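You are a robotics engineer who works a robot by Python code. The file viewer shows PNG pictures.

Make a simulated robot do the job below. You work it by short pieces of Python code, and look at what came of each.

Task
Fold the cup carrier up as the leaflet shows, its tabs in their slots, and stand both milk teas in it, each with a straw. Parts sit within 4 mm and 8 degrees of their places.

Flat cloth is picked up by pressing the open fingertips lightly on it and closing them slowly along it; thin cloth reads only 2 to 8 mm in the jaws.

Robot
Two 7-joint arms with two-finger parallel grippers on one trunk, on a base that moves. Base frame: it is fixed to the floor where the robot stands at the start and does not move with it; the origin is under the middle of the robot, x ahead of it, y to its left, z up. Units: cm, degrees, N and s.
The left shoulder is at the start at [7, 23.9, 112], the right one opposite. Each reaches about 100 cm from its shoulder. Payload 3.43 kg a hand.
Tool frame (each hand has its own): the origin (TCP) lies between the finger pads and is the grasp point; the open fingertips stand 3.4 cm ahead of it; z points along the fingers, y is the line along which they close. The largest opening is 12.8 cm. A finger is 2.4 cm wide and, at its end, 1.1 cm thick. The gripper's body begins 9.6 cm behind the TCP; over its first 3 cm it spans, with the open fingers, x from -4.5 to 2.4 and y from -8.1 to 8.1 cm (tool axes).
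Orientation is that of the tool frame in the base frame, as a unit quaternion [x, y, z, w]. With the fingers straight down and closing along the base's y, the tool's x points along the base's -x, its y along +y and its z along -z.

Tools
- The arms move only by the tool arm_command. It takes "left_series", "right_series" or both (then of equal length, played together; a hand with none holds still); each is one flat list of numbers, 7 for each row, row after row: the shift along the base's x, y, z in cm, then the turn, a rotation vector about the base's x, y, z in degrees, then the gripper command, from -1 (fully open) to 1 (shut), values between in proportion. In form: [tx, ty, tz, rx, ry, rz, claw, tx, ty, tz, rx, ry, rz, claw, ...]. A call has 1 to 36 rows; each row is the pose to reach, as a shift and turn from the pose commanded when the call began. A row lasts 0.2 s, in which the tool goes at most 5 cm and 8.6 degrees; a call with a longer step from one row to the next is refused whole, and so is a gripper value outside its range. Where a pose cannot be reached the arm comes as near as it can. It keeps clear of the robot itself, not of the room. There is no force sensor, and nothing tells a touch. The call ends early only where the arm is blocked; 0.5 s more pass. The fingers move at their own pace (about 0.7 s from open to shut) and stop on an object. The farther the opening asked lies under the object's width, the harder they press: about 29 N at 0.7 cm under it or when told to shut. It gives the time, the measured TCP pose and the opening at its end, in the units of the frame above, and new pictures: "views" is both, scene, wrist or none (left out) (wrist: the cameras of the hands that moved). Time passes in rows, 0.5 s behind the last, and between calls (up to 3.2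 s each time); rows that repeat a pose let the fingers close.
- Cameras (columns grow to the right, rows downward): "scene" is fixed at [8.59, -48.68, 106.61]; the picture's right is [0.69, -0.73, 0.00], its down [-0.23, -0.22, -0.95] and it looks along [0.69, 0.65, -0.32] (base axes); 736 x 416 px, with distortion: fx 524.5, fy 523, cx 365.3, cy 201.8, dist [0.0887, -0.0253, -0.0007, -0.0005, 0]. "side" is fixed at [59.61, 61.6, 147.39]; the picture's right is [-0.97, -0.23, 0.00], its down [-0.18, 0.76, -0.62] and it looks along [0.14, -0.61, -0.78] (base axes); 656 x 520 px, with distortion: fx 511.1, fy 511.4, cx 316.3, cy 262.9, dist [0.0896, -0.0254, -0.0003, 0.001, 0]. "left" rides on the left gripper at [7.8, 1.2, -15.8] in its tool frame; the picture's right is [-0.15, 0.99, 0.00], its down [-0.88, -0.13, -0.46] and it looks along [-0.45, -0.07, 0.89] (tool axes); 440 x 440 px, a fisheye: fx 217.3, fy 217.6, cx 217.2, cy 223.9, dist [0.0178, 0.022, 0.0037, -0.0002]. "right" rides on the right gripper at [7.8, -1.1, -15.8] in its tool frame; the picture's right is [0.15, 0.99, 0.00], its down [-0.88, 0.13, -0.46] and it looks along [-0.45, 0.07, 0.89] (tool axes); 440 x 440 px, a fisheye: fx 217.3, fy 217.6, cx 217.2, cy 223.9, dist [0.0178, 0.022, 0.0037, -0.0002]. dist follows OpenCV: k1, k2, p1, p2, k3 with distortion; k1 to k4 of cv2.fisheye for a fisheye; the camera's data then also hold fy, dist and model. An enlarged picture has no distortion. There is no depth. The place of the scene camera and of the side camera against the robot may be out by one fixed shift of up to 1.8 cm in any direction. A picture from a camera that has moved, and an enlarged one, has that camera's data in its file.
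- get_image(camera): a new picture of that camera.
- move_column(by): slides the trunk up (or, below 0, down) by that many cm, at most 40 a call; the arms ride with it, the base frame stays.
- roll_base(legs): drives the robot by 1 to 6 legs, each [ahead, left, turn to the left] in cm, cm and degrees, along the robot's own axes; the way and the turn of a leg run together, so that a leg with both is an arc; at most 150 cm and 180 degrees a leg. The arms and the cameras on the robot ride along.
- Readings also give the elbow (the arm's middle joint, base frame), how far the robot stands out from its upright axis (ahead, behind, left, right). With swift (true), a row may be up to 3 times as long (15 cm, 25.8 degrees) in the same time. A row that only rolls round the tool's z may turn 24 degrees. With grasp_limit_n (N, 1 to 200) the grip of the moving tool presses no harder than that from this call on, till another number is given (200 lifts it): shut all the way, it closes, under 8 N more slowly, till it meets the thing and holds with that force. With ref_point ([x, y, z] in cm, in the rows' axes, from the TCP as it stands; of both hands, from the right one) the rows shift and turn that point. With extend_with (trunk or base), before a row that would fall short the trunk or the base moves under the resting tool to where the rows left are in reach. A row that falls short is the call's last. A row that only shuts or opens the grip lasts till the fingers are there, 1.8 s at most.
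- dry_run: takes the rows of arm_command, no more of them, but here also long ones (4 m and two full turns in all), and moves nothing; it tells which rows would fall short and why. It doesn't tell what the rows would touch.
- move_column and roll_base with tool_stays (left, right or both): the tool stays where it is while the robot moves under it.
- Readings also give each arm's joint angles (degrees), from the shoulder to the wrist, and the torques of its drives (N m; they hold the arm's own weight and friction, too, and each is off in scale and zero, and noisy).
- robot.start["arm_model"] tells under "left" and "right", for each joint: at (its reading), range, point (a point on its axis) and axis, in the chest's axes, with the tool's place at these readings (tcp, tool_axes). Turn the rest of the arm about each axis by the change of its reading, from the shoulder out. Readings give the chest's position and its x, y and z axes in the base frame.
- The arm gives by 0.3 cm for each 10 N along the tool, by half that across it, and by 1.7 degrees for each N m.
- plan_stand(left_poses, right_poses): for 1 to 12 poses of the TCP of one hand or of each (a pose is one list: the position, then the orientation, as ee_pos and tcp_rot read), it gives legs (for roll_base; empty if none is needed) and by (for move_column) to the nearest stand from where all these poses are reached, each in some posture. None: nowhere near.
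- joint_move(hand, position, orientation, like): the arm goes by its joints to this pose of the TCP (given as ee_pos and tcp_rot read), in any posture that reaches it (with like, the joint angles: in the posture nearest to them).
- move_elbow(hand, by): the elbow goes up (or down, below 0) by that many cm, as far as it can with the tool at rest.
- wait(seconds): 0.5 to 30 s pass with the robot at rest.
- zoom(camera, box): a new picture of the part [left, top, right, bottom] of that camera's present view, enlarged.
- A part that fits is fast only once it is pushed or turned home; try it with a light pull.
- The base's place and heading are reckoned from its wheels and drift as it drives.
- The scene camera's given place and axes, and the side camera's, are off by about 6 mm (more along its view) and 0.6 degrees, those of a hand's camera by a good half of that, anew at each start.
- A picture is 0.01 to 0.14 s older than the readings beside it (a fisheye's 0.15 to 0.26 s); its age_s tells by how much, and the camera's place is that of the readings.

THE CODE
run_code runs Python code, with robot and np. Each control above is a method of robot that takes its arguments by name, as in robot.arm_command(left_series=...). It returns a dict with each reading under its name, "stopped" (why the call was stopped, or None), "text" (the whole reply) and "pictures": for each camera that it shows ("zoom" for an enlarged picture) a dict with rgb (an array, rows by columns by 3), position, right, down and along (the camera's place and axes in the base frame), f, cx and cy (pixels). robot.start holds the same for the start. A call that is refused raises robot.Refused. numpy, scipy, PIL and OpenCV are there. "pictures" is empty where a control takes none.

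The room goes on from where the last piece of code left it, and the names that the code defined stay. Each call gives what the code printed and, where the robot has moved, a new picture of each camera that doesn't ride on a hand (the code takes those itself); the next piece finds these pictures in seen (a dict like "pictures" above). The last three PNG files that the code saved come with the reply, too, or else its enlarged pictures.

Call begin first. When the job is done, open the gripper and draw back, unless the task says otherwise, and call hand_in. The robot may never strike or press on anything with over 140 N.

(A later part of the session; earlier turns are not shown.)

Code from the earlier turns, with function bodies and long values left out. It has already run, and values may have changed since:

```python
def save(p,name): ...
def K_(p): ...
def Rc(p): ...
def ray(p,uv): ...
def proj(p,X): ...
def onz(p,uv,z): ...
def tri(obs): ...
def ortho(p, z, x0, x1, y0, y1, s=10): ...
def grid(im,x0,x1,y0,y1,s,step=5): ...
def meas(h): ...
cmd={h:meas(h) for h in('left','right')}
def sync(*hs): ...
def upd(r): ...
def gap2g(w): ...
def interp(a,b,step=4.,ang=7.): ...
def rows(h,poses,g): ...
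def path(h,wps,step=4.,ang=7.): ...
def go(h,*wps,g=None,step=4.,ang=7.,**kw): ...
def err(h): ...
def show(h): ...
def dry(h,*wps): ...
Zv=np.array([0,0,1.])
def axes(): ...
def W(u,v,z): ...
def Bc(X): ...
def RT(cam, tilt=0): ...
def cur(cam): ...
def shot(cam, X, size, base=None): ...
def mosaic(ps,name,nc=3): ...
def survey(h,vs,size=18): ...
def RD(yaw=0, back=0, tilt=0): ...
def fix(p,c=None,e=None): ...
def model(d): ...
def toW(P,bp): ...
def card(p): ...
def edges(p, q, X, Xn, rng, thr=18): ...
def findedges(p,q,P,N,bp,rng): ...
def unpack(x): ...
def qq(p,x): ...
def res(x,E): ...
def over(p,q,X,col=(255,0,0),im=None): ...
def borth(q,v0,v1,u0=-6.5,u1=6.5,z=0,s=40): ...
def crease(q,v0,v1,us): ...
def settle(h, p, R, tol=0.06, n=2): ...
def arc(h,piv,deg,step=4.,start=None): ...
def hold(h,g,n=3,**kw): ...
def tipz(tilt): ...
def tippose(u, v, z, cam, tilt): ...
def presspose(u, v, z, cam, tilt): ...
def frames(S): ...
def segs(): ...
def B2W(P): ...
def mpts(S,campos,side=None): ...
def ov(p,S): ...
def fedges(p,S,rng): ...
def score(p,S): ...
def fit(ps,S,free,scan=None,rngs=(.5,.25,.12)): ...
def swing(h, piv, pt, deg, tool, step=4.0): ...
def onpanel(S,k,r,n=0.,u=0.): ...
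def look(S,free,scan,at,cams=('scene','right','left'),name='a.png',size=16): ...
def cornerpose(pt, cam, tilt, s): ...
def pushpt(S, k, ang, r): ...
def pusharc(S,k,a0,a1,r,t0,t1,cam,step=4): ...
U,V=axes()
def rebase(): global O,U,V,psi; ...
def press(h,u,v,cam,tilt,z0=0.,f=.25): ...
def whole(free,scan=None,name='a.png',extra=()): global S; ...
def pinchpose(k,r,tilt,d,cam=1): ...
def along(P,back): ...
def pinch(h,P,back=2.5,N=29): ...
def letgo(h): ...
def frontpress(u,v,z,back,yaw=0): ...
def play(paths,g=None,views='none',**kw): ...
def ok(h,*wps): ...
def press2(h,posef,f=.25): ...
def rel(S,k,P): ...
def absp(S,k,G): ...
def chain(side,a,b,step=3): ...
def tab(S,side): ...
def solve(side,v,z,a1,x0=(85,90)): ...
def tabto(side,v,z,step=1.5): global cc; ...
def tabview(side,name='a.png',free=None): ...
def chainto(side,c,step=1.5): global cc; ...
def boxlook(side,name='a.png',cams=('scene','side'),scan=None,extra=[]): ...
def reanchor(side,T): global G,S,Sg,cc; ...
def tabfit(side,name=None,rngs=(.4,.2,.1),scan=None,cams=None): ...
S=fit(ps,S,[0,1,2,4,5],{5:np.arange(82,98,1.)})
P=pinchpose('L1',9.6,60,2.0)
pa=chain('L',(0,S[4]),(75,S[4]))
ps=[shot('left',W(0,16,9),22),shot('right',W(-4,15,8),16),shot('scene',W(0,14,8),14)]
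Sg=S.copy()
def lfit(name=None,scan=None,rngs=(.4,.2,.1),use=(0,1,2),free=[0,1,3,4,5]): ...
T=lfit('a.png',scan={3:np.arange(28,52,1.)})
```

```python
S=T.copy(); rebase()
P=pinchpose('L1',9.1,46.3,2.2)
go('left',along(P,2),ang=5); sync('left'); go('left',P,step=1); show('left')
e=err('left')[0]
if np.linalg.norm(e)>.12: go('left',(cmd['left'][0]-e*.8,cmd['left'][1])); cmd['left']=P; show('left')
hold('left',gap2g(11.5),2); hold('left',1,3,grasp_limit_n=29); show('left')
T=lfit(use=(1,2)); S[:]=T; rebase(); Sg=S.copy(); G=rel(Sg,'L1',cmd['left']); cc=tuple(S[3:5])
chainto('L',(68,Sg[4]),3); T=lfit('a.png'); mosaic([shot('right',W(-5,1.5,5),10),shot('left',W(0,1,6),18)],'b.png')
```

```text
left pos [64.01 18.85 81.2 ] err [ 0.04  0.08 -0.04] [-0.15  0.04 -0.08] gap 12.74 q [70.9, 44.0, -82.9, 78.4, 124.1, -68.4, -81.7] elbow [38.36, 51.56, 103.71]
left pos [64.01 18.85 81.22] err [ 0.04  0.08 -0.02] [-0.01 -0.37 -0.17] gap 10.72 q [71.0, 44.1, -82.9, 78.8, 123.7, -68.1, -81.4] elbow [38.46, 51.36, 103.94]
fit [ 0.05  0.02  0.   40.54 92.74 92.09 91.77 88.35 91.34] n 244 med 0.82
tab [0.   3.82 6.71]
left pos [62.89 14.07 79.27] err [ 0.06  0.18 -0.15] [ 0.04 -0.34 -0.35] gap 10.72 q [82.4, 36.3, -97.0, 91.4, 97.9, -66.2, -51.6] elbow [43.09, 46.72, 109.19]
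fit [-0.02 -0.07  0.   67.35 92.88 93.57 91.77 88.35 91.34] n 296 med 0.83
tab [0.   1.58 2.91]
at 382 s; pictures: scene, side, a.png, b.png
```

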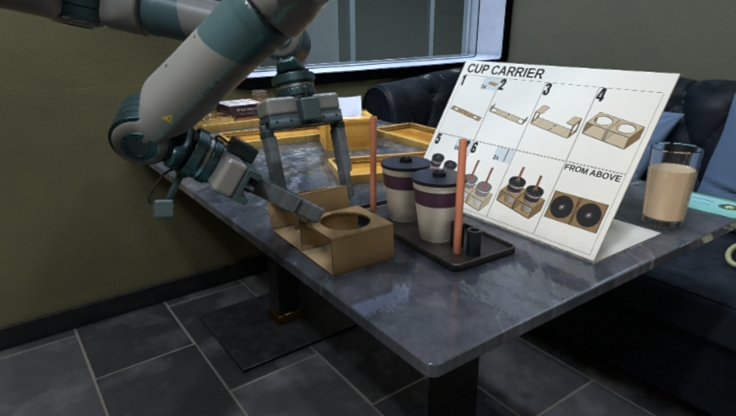

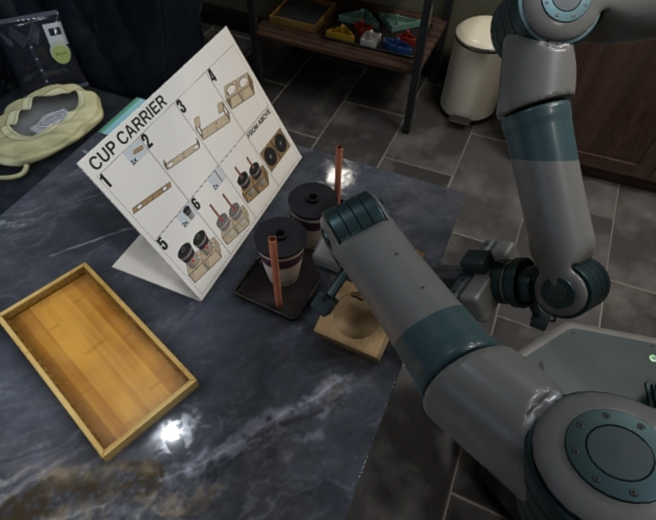

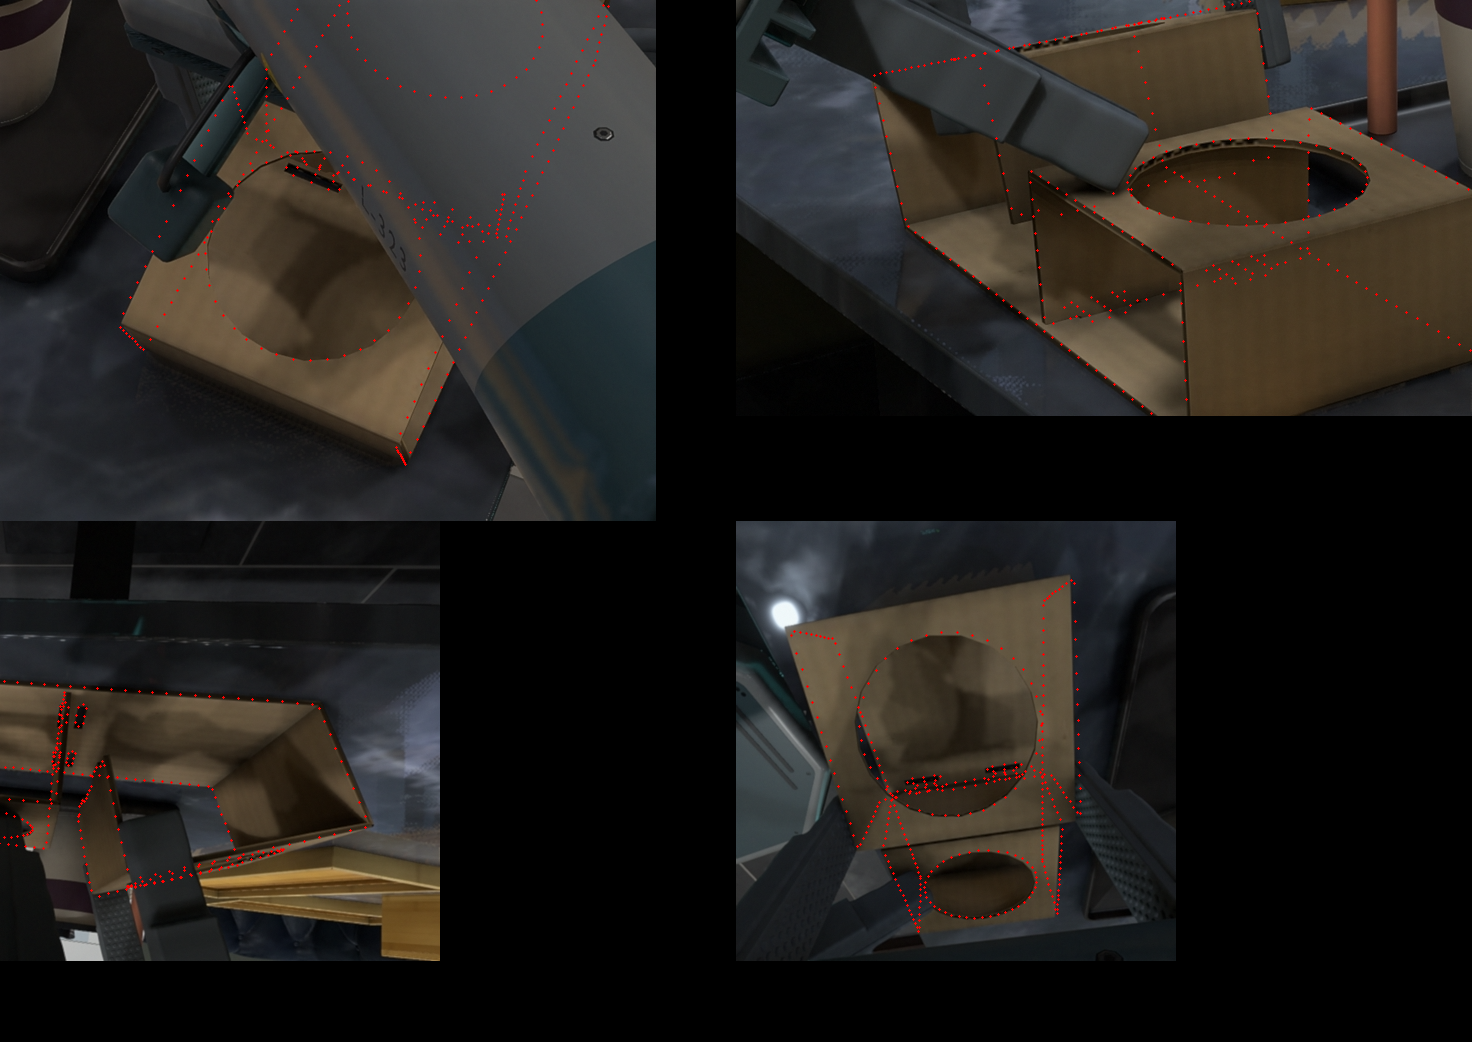

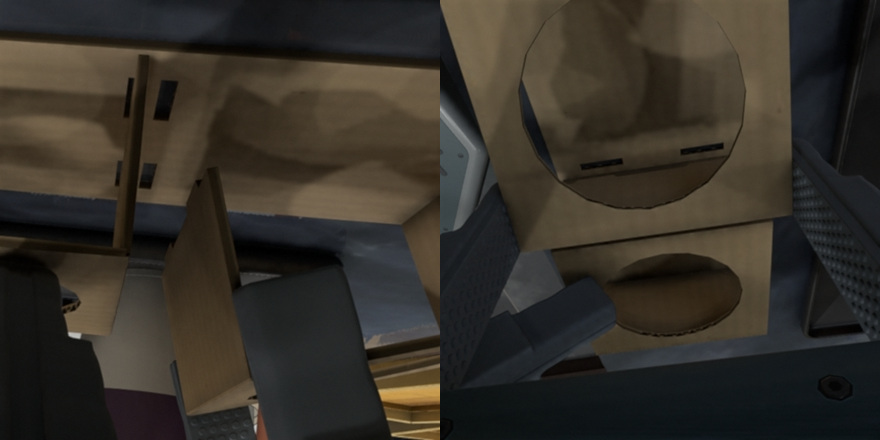

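```python
def rfit(name=None,scan=None):
    b=cur('right'); ps=[shot('right',W(-3,4,3),17,b),shot('right',W(-4,.5,2),9,b),shot('right',W(-3,-4,3),15,b)]
    T=fit(ps,np.r_[S,0,0],[0,1,2,3,4,5,9,10],scan,rngs=(.3,.15,.08))
    Q=T[:9].copy(); Q[:3]=0; print('R-cam tab',tab(Q,'L'))
    if name: mosaic([ov(p,T) for p in ps]+[ps[1]],name,2)
    return Q
reanchor('L',T)
tabto('L',1.7,.4); T=lfit(use=(0,1)); Q=rfit()
reanchor('L',np.r_[T[:3],Q[3:]])
tabto('L',1.7,-.22,.7); Q=rfit()
hold('left',1,3,grasp_limit_n=10)
c=solve('L',1.7,-.22,Sg[5]-3.7); chainto('L',c,1.); S[5]=Sg[5]-3.5
hold('left',1,3,grasp_limit_n=29)
Q=rfit('a.png'); T=lfit(use=(0,1))
```

```text
cmd [76.06 99.16]
left pos [62.49 12.45 77.38] err [ 0.02  0.12 -0.01] [-0.03 -0.36 -0.06] gap 10.72 q [87.2, 28.8, -104.9, 93.5, 88.3, -70.7, -38.3] elbow [46.15, 41.54, 110.94]
fit [ -0.04  -0.12   0.    76.08 100.22  91.88  91.77  88.35  91.34] n 220 med 0.7
tab [0.   1.62 0.21]
fit [  0.    -0.08   0.23  76.02 100.23  93.2   91.77  88.35  91.34  -0.2    0.11] n 351 med 0.33
R-cam tab [0.   1.76 0.22]
cmd [79.47 99.73]
left pos [62.37 11.89 77.21] err [-0.01 -0.04  0.21] [-0.33  0.02 -0.14] gap 10.72 q [87.5, 27.0, -105.7, 93.1, 87.2, -72.3, -36.5] elbow [46.56, 40.69, 111.11]
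fit [ 0.06  0.02  0.17 80.   97.88 95.59 91.77 88.35 91.34 -0.22  0.09] n 356 med 0.33
R-cam tab [0.   1.76 0.03]
left pos [62.55 12.29 77.26] err [ 0.07 -0.07  0.27] [ 0.05 -0.09 -0.14] gap 10.75 q [87.5, 27.4, -105.6, 93.1, 87.3, -72.1, -37.0] elbow [46.39, 40.67, 110.89]
fit [  0.05   0.02   0.13  76.98 100.5   93.07  91.77  88.35  91.34  -0.25   0.09] n 349 med 0.35
R-cam tab [0.   1.76 0.03]
fit [  0.01  -0.03   0.    76.89 100.85  92.67  91.77  88.35  91.34] n 226 med 0.62
tab [ 0.    1.76 -0.02]
at 388 s; pictures: scene, side, a.png
```

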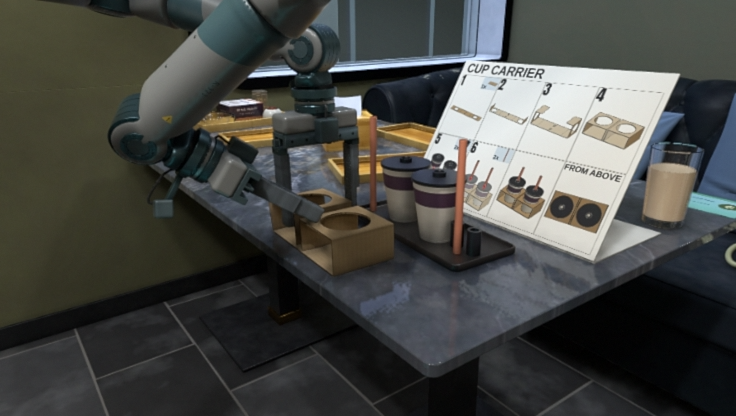

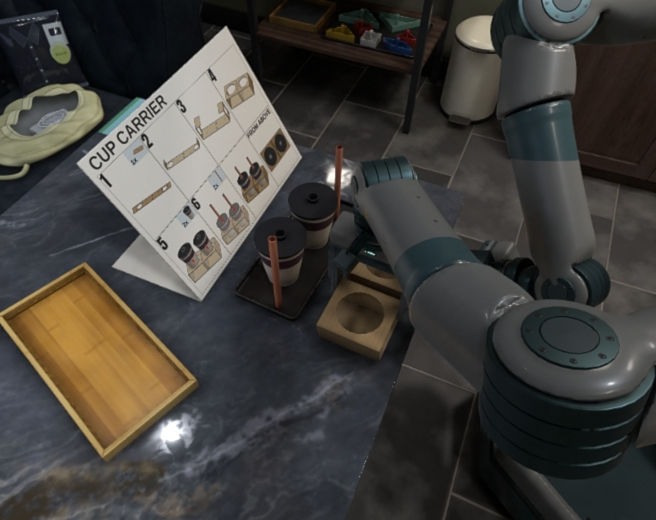

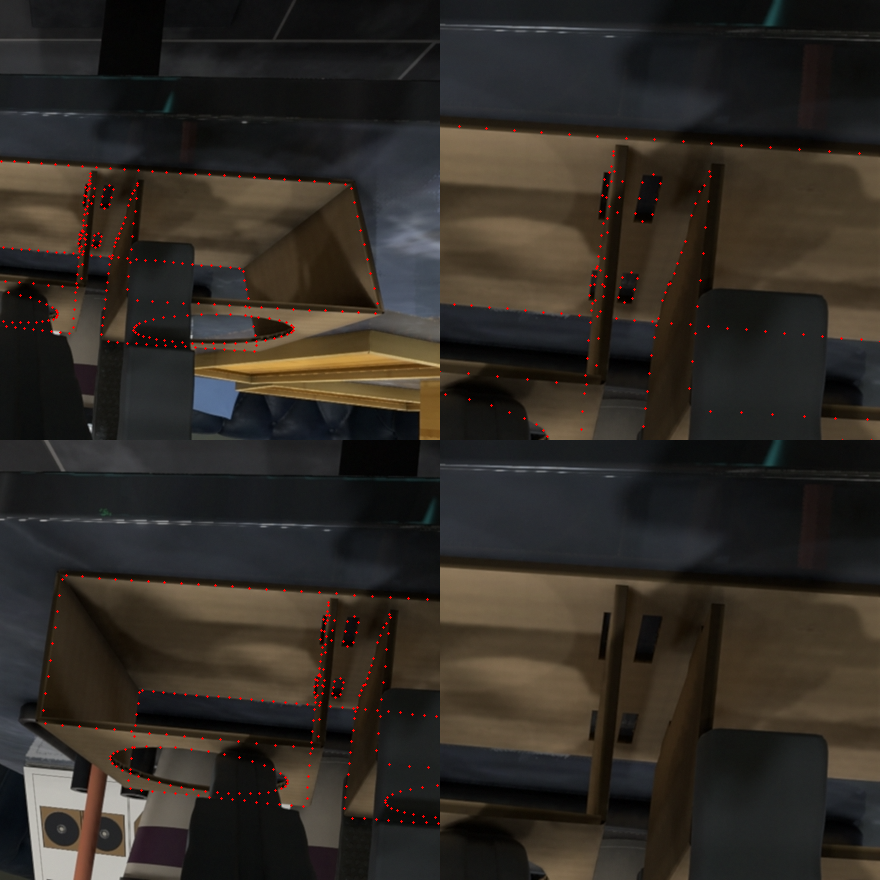

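```python
hold('left',1,3,grasp_limit_n=10)
c=solve('L',1.7,-.22,Sg[5]-7.3); chainto('L',c,1.); S[3:6]=Q[3:6]+[-3.5,3.5,-3.5]
hold('left',1,3,grasp_limit_n=29)
Q=rfit(); 
chainto('L',(cc[0]-3,cc[1]),1); S[3:6]=Q[3:6]+[-2,0,0]
Q=rfit('a.png'); T=lfit(use=(0,1))
```

```text
left pos [62.66 12.66 77.17] err [ 0.08 -0.11  0.22] [-0.11 -0.06 -0.14] gap 10.76 q [87.3, 28.1, -105.4, 93.1, 87.5, -71.9, -37.7] elbow [46.23, 41.39, 110.92]
fit [  0.06   0.02   0.05  72.82 104.09  89.72  91.77  88.35  91.34  -0.26   0.1 ] n 355 med 0.31
R-cam tab [0.   1.77 0.03]
left pos [62.79 12.95 77.28] err [ 0.13 -0.18 -0.04] [ 0.59 -0.16 -0.23] gap 10.75 q [86.7, 29.7, -104.3, 93.1, 88.6, -70.7, -39.8] elbow [45.79, 42.39, 110.21]
fit [  0.05   0.02   0.05  70.15 106.2   88.3   91.77  88.35  91.34  -0.24   0.1 ] n 351 med 0.33
R-cam tab [0.   1.83 0.06]
fit [  0.01  -0.04   0.    69.52 106.32  97.47  91.77  88.35  91.34] n 221 med 0.63
tab [0.   2.76 0.11]
at 392 s; pictures: scene, side, a.png
```

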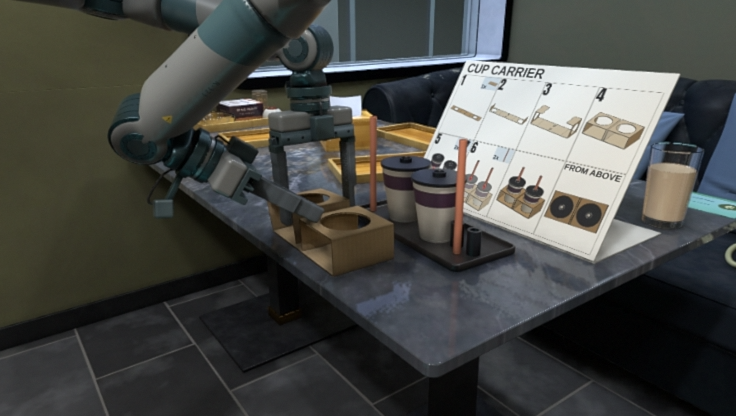

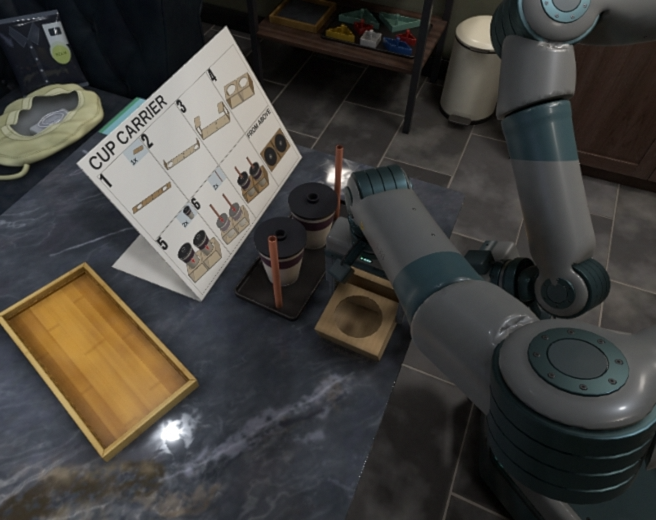

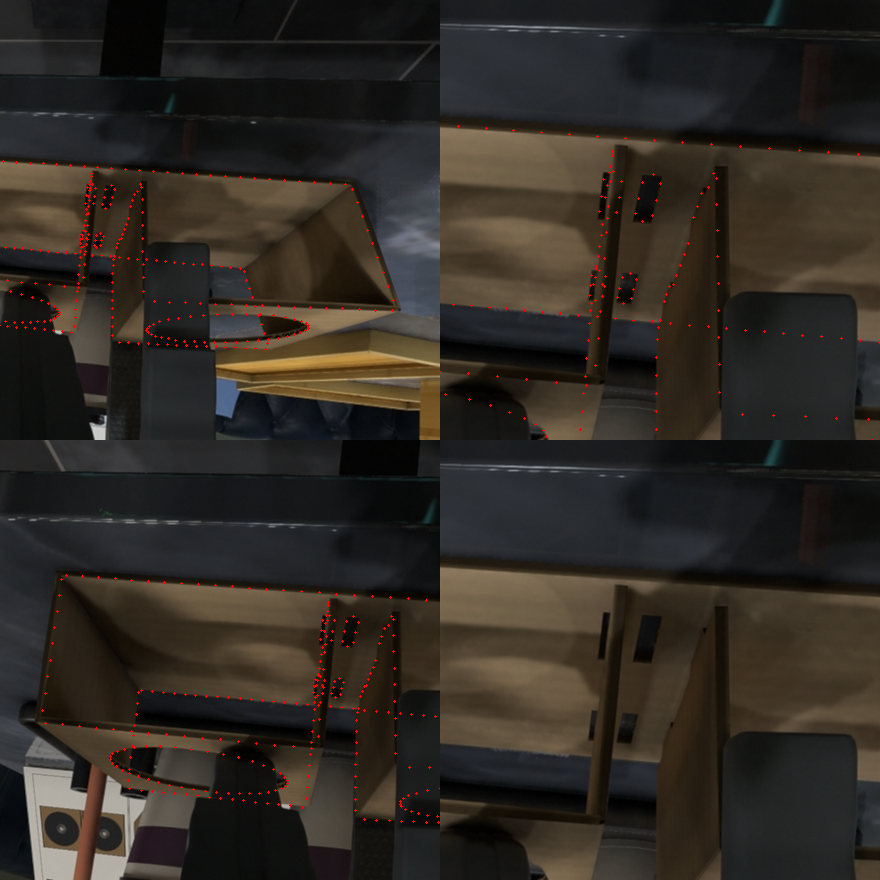

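```python
reanchor('L',np.r_[T[:3],Q[3:]])
tabto('L',1.7,.5); Q=rfit(); reanchor('L',Q)
tabto('L',.6,.45); Q=rfit('a.png'); show('right')
```

```text
cmd [ 69.16 104.63]
left pos [62.77 13.23 77.6 ] err [ 0.07 -0.09 -0.07] [ 0.45 -0.36 -0.15] gap 10.75 q [86.1, 31.1, -103.0, 93.0, 90.2, -69.6, -41.8] elbow [45.04, 43.13, 110.15]
fit [  0.04   0.06   0.02  68.33 105.71  87.93  91.77  88.35  91.34  -0.25   0.1 ] n 352 med 0.31
R-cam tab [0.   1.76 0.43]
cmd [82.11 93.66]
left pos [62.49 11.96 77.66] err [ 0.1  -0.02 -0.09] [ 0.42 -0.4  -0.15] gap 10.75 q [86.5, 29.3, -103.5, 93.5, 89.0, -70.6, -39.1] elbow [45.71, 42.17, 110.27]
fit [-0.02  0.04  0.25 78.94 96.11 86.77 91.77 88.35 91.34 -0.11  0.14] n 350 med 0.41
R-cam tab [0.   0.73 0.55]
right pos [55.3   8.45 78.75] err [-0.1  -0.07  0.14] [-0.6  -0.73 -0.03] gap 0.0 q [92.7, -17.9, -128.0, 100.7, -126.1, 99.7, -28.9] elbow [46.72, -8.53, 113.5]
at 395 s; pictures: scene, side, a.png
```

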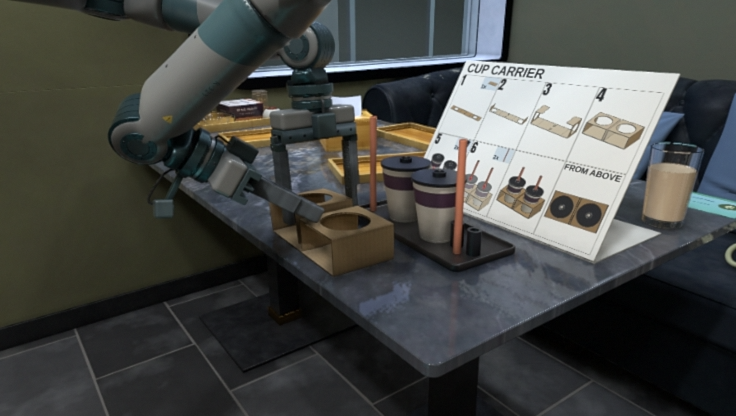

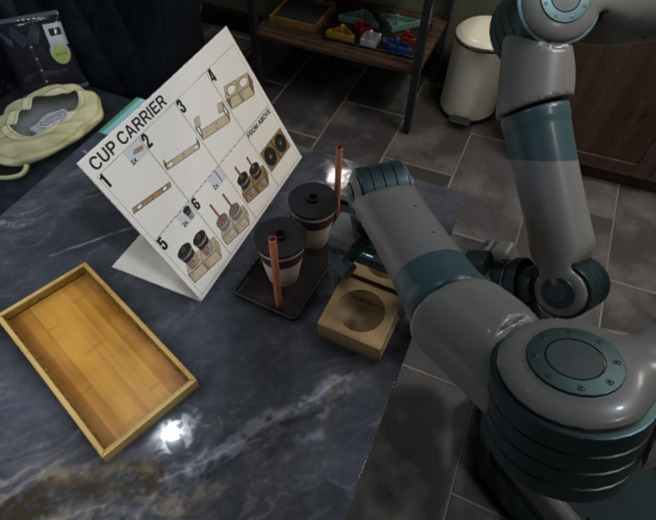

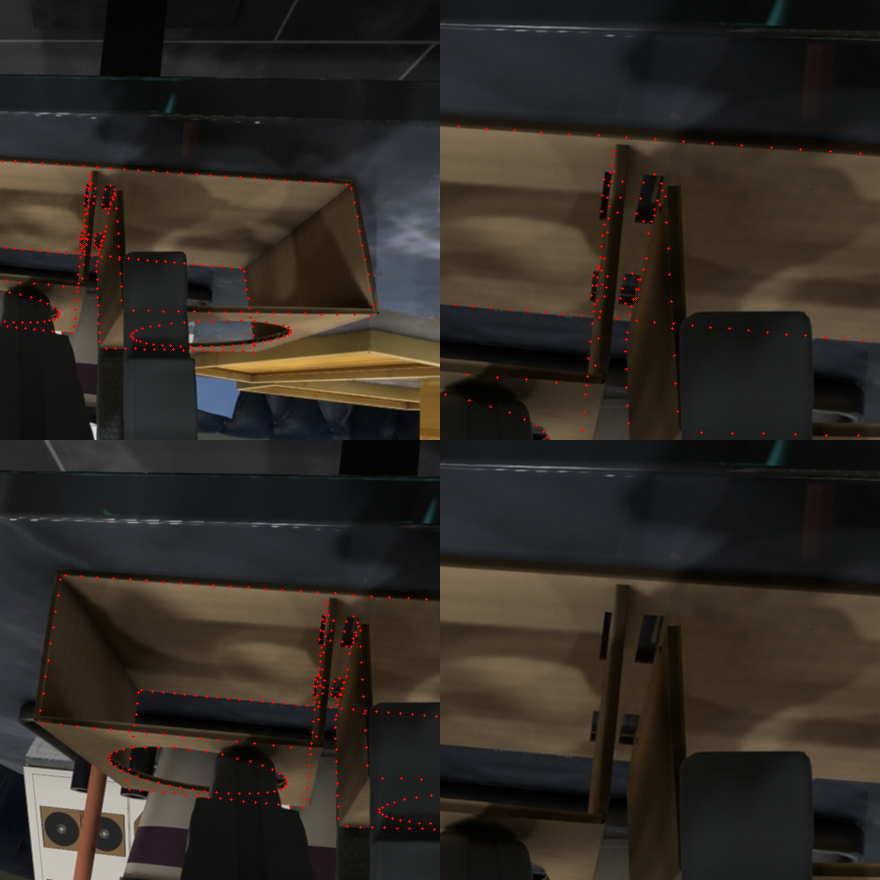

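```python
Q[5]=87.4; reanchor('L',Q)
tabto('L',1.5,.45); tabto('L',1.5,-.2,.7); Q=rfit()
hold('left',1,3,grasp_limit_n=10)
d=89.8-Q[5]+.5
c=solve('L',1.5,-.2,Sg[5]+d); chainto('L',c,1.); S[3:6]=Q[3:6]+[d,-d,d]
hold('left',1,3,grasp_limit_n=29)
Q=rfit()
go('left',(cmd['left'][0]+.3*Zv,cmd['left'][1])); cc0=cc
S[3:6]=Q[3:6]; Q=rfit(); reanchor('L',Q)
tabto('L',tab(Q,'L')[1],.4); Q=rfit('a.png')
```

```text
cmd [ 70.94 103.51]
left pos [62.63 12.78 77.71] err [0.06 0.04 0.06] [ 0.14 -0.36 -0.15] gap 10.75 q [86.2, 30.4, -103.0, 93.2, 89.5, -70.3, -40.6] elbow [45.39, 43.09, 110.28]
cmd [ 74.85 103.72]
left pos [62.47 12.17 77.25] err [ 0.02 -0.08  0.14] [-0.2  -0.17 -0.39] gap 10.75 q [87.3, 27.9, -105.4, 93.1, 87.8, -71.4, -37.7] elbow [46.38, 41.24, 110.9]
fit [  0.04   0.01   0.02  76.2  101.19  88.98  91.77  88.35  91.34  -0.24   0.1 ] n 348 med 0.29
R-cam tab [0.   1.42 0.04]
left pos [62.47 12.15 77.25] err [0.05 0.05 0.13] [-0.04 -0.17 -0.39] gap 10.75 q [87.4, 27.8, -105.5, 93.2, 87.6, -71.5, -37.4] elbow [46.51, 41.14, 110.85]
fit [ 0.05  0.02  0.02 78.01 99.61 90.53 91.77 88.35 91.34 -0.24  0.1 ] n 354 med 0.28
R-cam tab [0.   1.42 0.03]
fit [ 0.09  0.   -0.03 78.04 99.55 90.56 91.77 88.35 91.34 -0.25  0.09] n 350 med 0.32
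R-cam tab [0.   1.42 0.03]
cmd [75.88 99.4 ]
left pos [62.46 12.43 77.63] err [-0.02  0.05 -0.1 ] [-0.09 -0.18 -0.07] gap 10.74 q [87.0, 29.2, -104.4, 93.3, 88.9, -70.6, -38.9] elbow [45.89, 42.14, 110.66]
fit [ 0.04  0.04  0.25 76.06 98.86 90.71 91.77 88.35 91.34 -0.19  0.11] n 347 med 0.29
R-cam tab [0.   1.39 0.47]
at 402 s; pictures: scene, side, a.png
```

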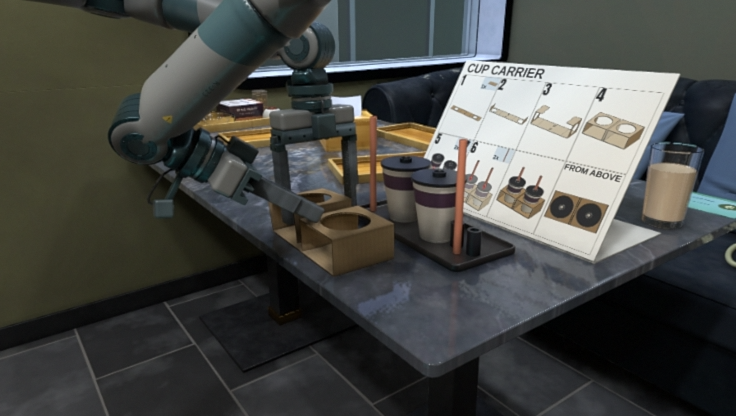

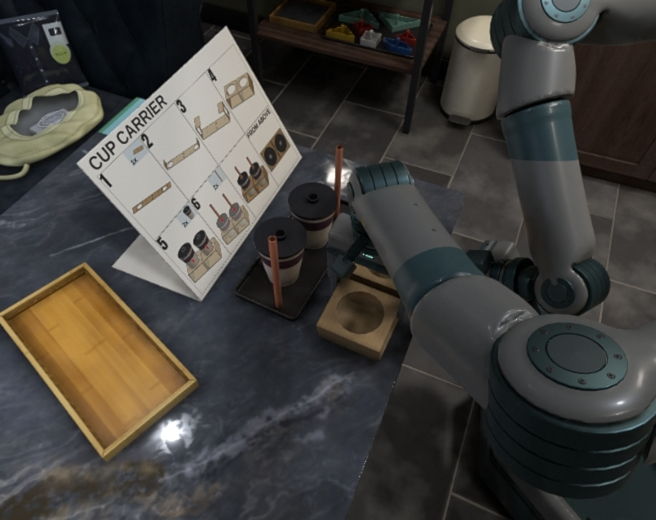

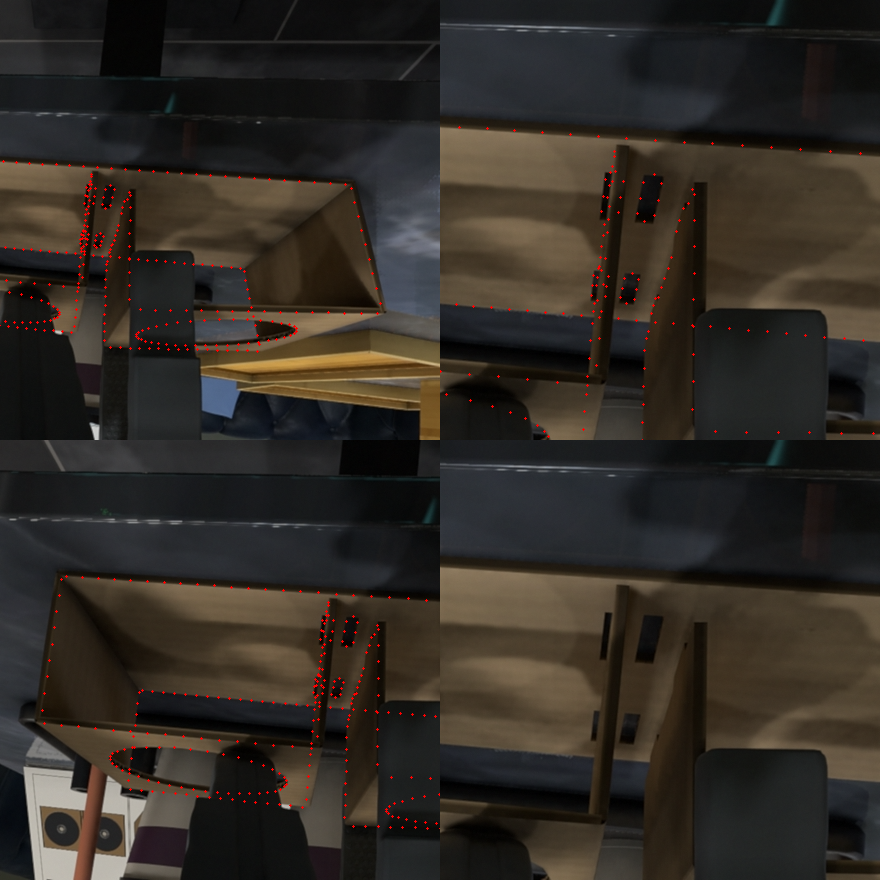

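```python
reanchor('L',Q)
tabto('L',.6,.35); Q=rfit(); reanchor('L',Q)
tabto('L',.455,.15); Q=rfit('a.png')
mosaic([shot('right',W(-4,.3,1),4.5),shot('left',W(0,.5,0),12),shot('side',W(0,.5,0),10)],'b.png')
```

```text
cmd [85.51 90.88]
left pos [62.33 11.54 77.5 ] err [ 0.07  0.1  -0.15] [ 0.06 -0.2  -0.23] gap 10.74 q [87.2, 27.5, -104.8, 93.3, 87.9, -71.6, -37.2] elbow [46.45, 40.85, 110.78]
fit [ 0.12 -0.02 -0.   83.86 92.61 90.32 91.77 88.35 91.34 -0.18  0.1 ] n 360 med 0.31
R-cam tab [0.   0.73 0.32]
cmd [87.71 89.89]
left pos [62.26 11.09 77.33] err [ 0.09  0.06 -0.17] [ 0.23 -0.25 -0.14] gap 10.74 q [87.3, 26.5, -105.3, 93.3, 87.1, -72.3, -35.8] elbow [46.61, 40.28, 110.66]
fit [ 0.11 -0.02  0.18 87.74 89.68 90.83 91.77 88.35 91.34 -0.19  0.1 ] n 333 med 0.29
R-cam tab [0.   0.49 0.18]
at 405 s; pictures: scene, side, a.png, b.png
```

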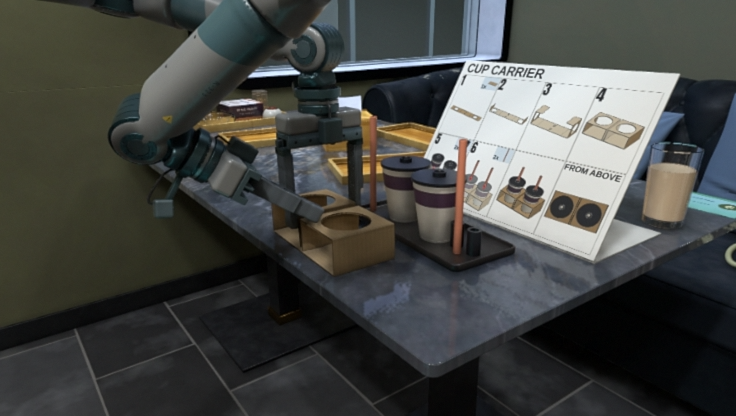

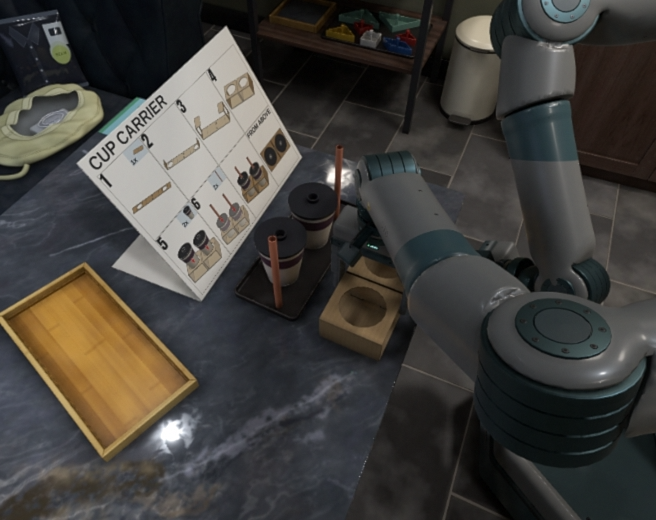

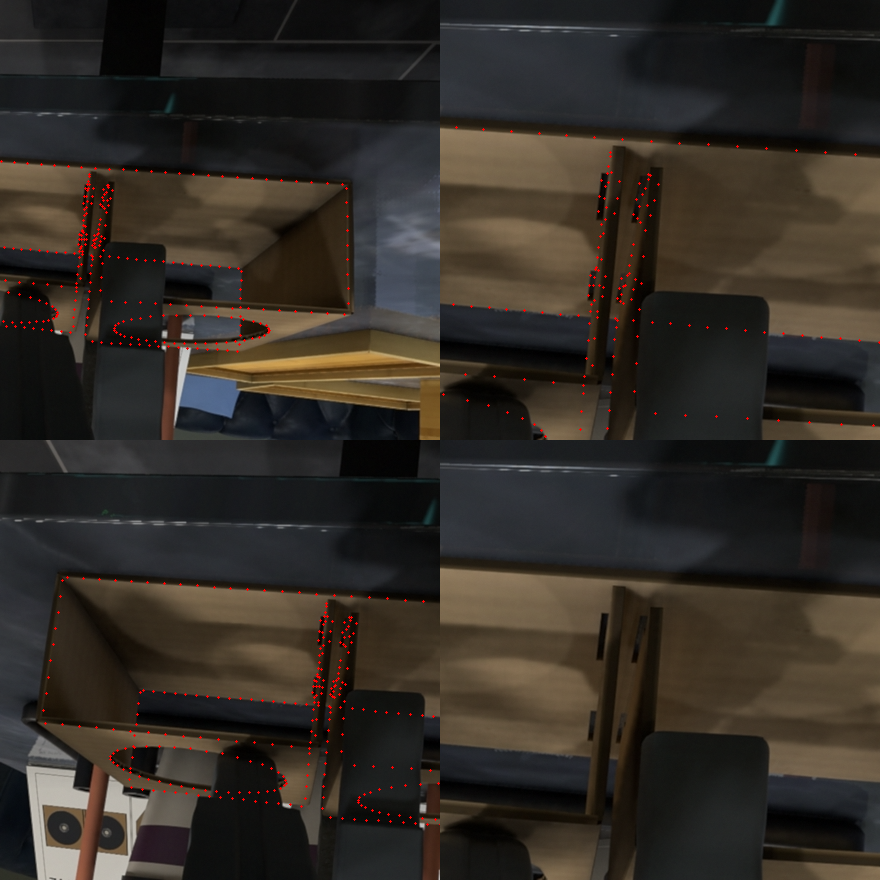

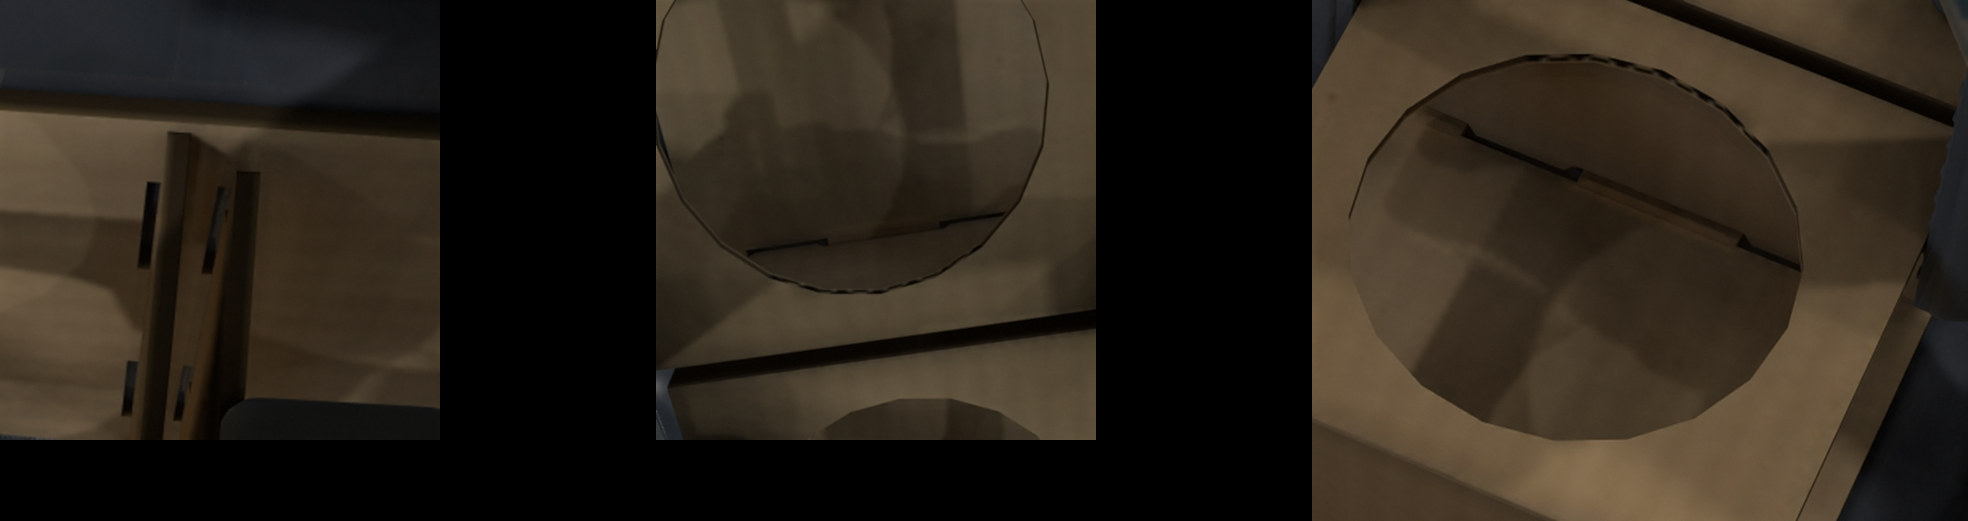

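```python
tabto('L',.38,.05); a=shot('right',W(-4,.3,1),4.5); Q=rfit()
tabto('L',.38,-.36,.6); Q=rfit('a.png')
mosaic([a,shot('right',W(-4,.3,1),4.5),shot('side',W(0,.5,0),10)],'b.png')
```

```text
cmd [89.03 89.15]
left pos [62.29 10.94 77.32] err [ 0.15  0.05 -0.09] [ 0.04 -0.4  -0.23] gap 10.74 q [87.4, 26.1, -105.4, 93.3, 86.8, -72.5, -35.3] elbow [46.85, 39.98, 110.73]
fit [ 0.1  -0.04  0.16 89.15 88.7  91.29 91.77 88.35 91.34 -0.15  0.1 ] n 323 med 0.29
R-cam tab [0.   0.43 0.11]
cmd [91.36 89.15]
left pos [62.17 10.65 77.05] err [0.1  0.04 0.02] [-0.07 -0.2  -0.15] gap 10.74 q [87.6, 24.6, -106.2, 93.1, 85.7, -73.7, -33.8] elbow [47.08, 39.06, 111.01]
fit [ 0.04 -0.05  0.18 91.97 88.17 91.37 91.77 88.35 91.34 -0.15  0.13] n 340 med 0.27
R-cam tab [ 0.    0.39 -0.3 ]
at 407 s; pictures: scene, side, a.png, b.png
```

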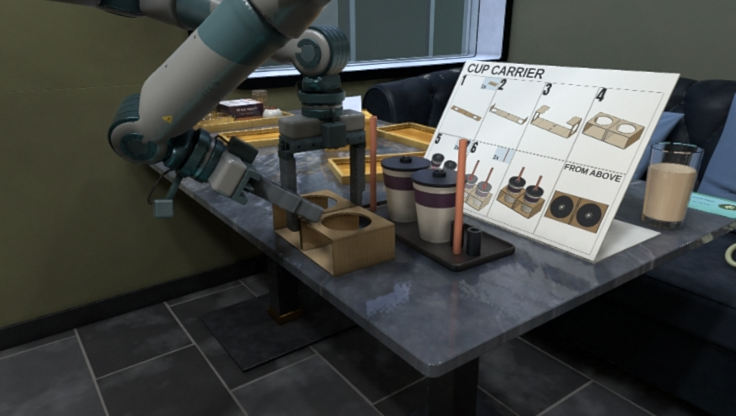

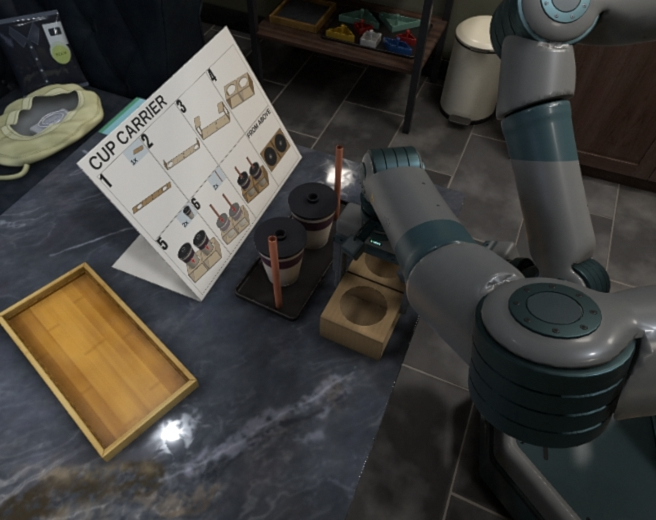

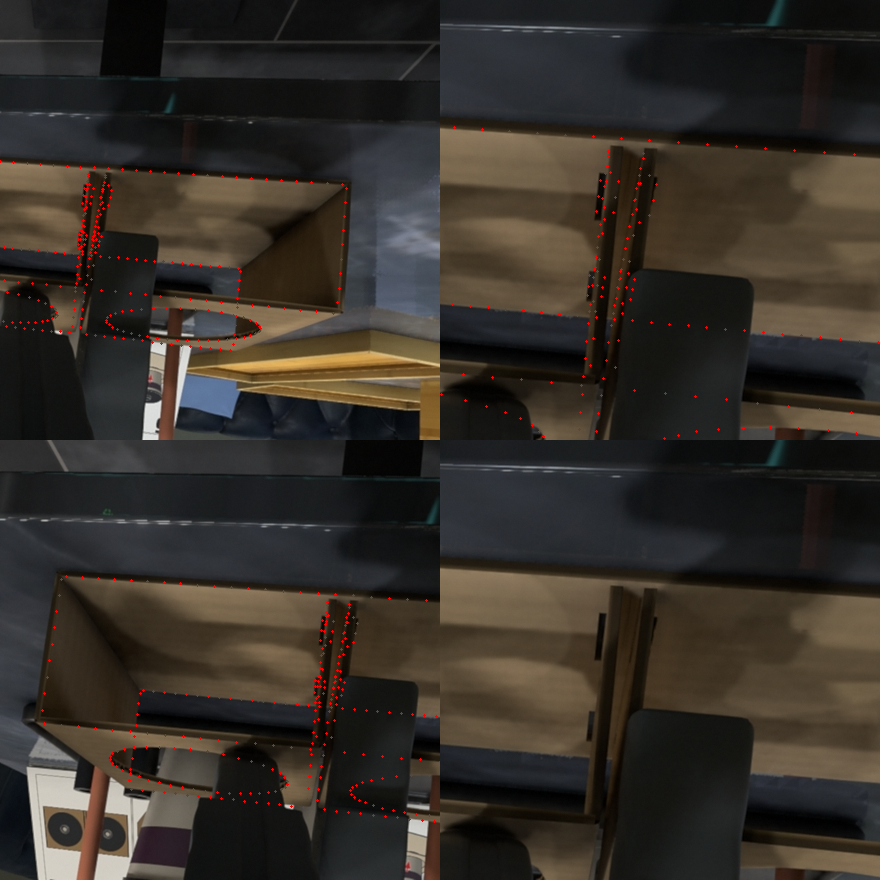

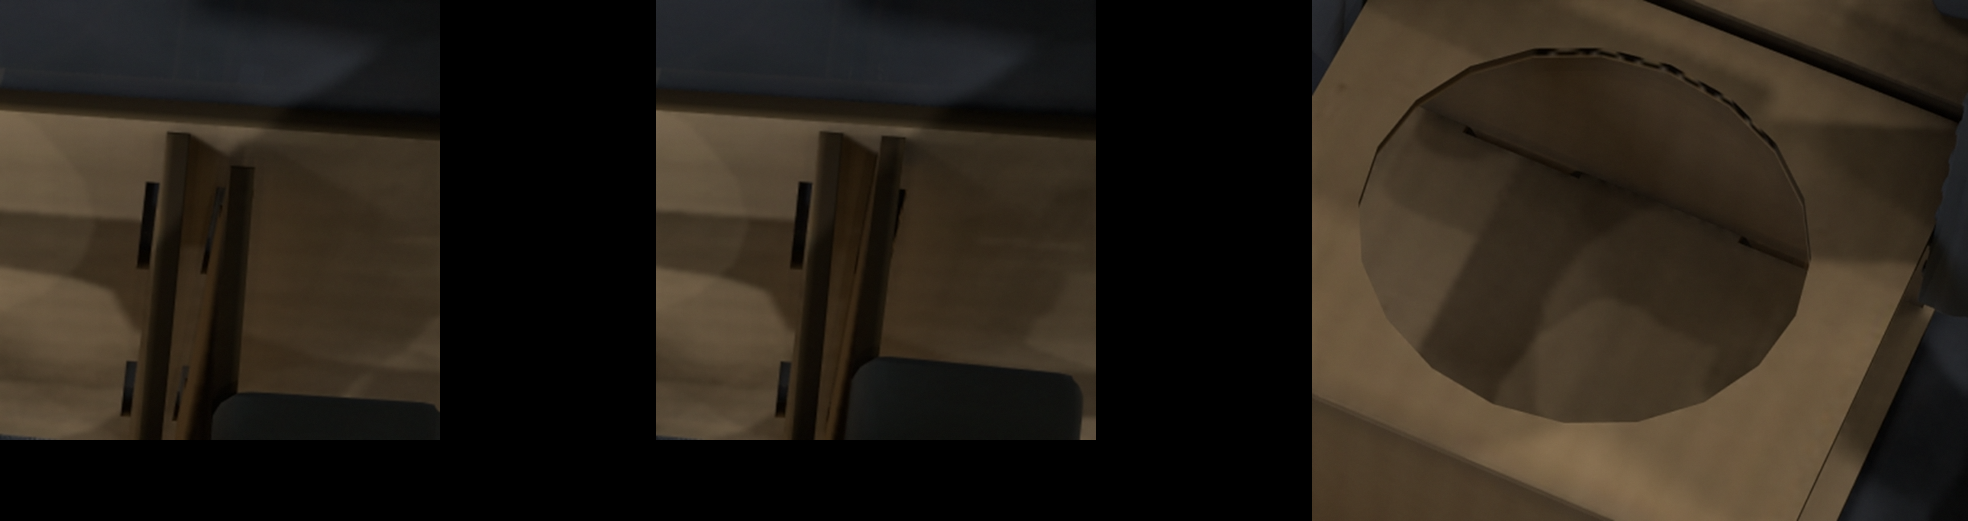

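```python
go('left',(cmd['left'][0]-.25*Zv,cmd['left'][1])); show('left'); go('left',(cmd['left'][0]+.17*Zv,cmd['left'][1]))
letgo('left'); go('left',along(cmd['left'],7),step=2); sync('left')
go('right',(cmd['right'][0]+1.5*Zv,cmd['right'][1]),step=1); sync('right')
go('left',(W(-5,24,20),RT(1,10)))
S[3:6]=Q[3:6]
b=cur('right'); ps=[shot('right',W(-3,4,3),17,b),shot('right',W(-4,.5,2),9,b),shot('right',W(-3,-4,3),15,b)]
T=fit(ps,np.r_[S,0,0],range(11),rngs=(.3,.15,.08)); mosaic([shot('right',W(-5,0,3),26,b),ps[1]],'b.png')
ps=[shot('scene',W(0,-4,3),15),shot('scene',W(0,4,3),15),shot('side',W(0,-4,3),18),shot('side',W(0,4,3),18)]
S=fit(ps,S,[0,1,2,3,4,6,7],rngs=(.3,.15,.08)); mosaic([ov(p,S) for p in ps],'a.png',2); rebase()
```

```text
left pos [62.17 10.65 77.04] err [0.1  0.04 0.26] [-0.07 -0.2  -0.15] gap 10.74 q [87.5, 24.6, -106.2, 93.1, 85.6, -73.7, -33.7] elbow [47.08, 39.06, 111.01]
fit [ 0.26 -0.12  0.08 93.27 86.77 96.75 89.46 90.7  84.42 -0.13 -0.1 ] n 435 med 0.32
fit [ 0.06 -0.09  0.38 92.62 87.35 91.37 91.03 89.03 91.34] n 333 med 0.35
at 413 s; pictures: scene, side, b.png, a.png
```

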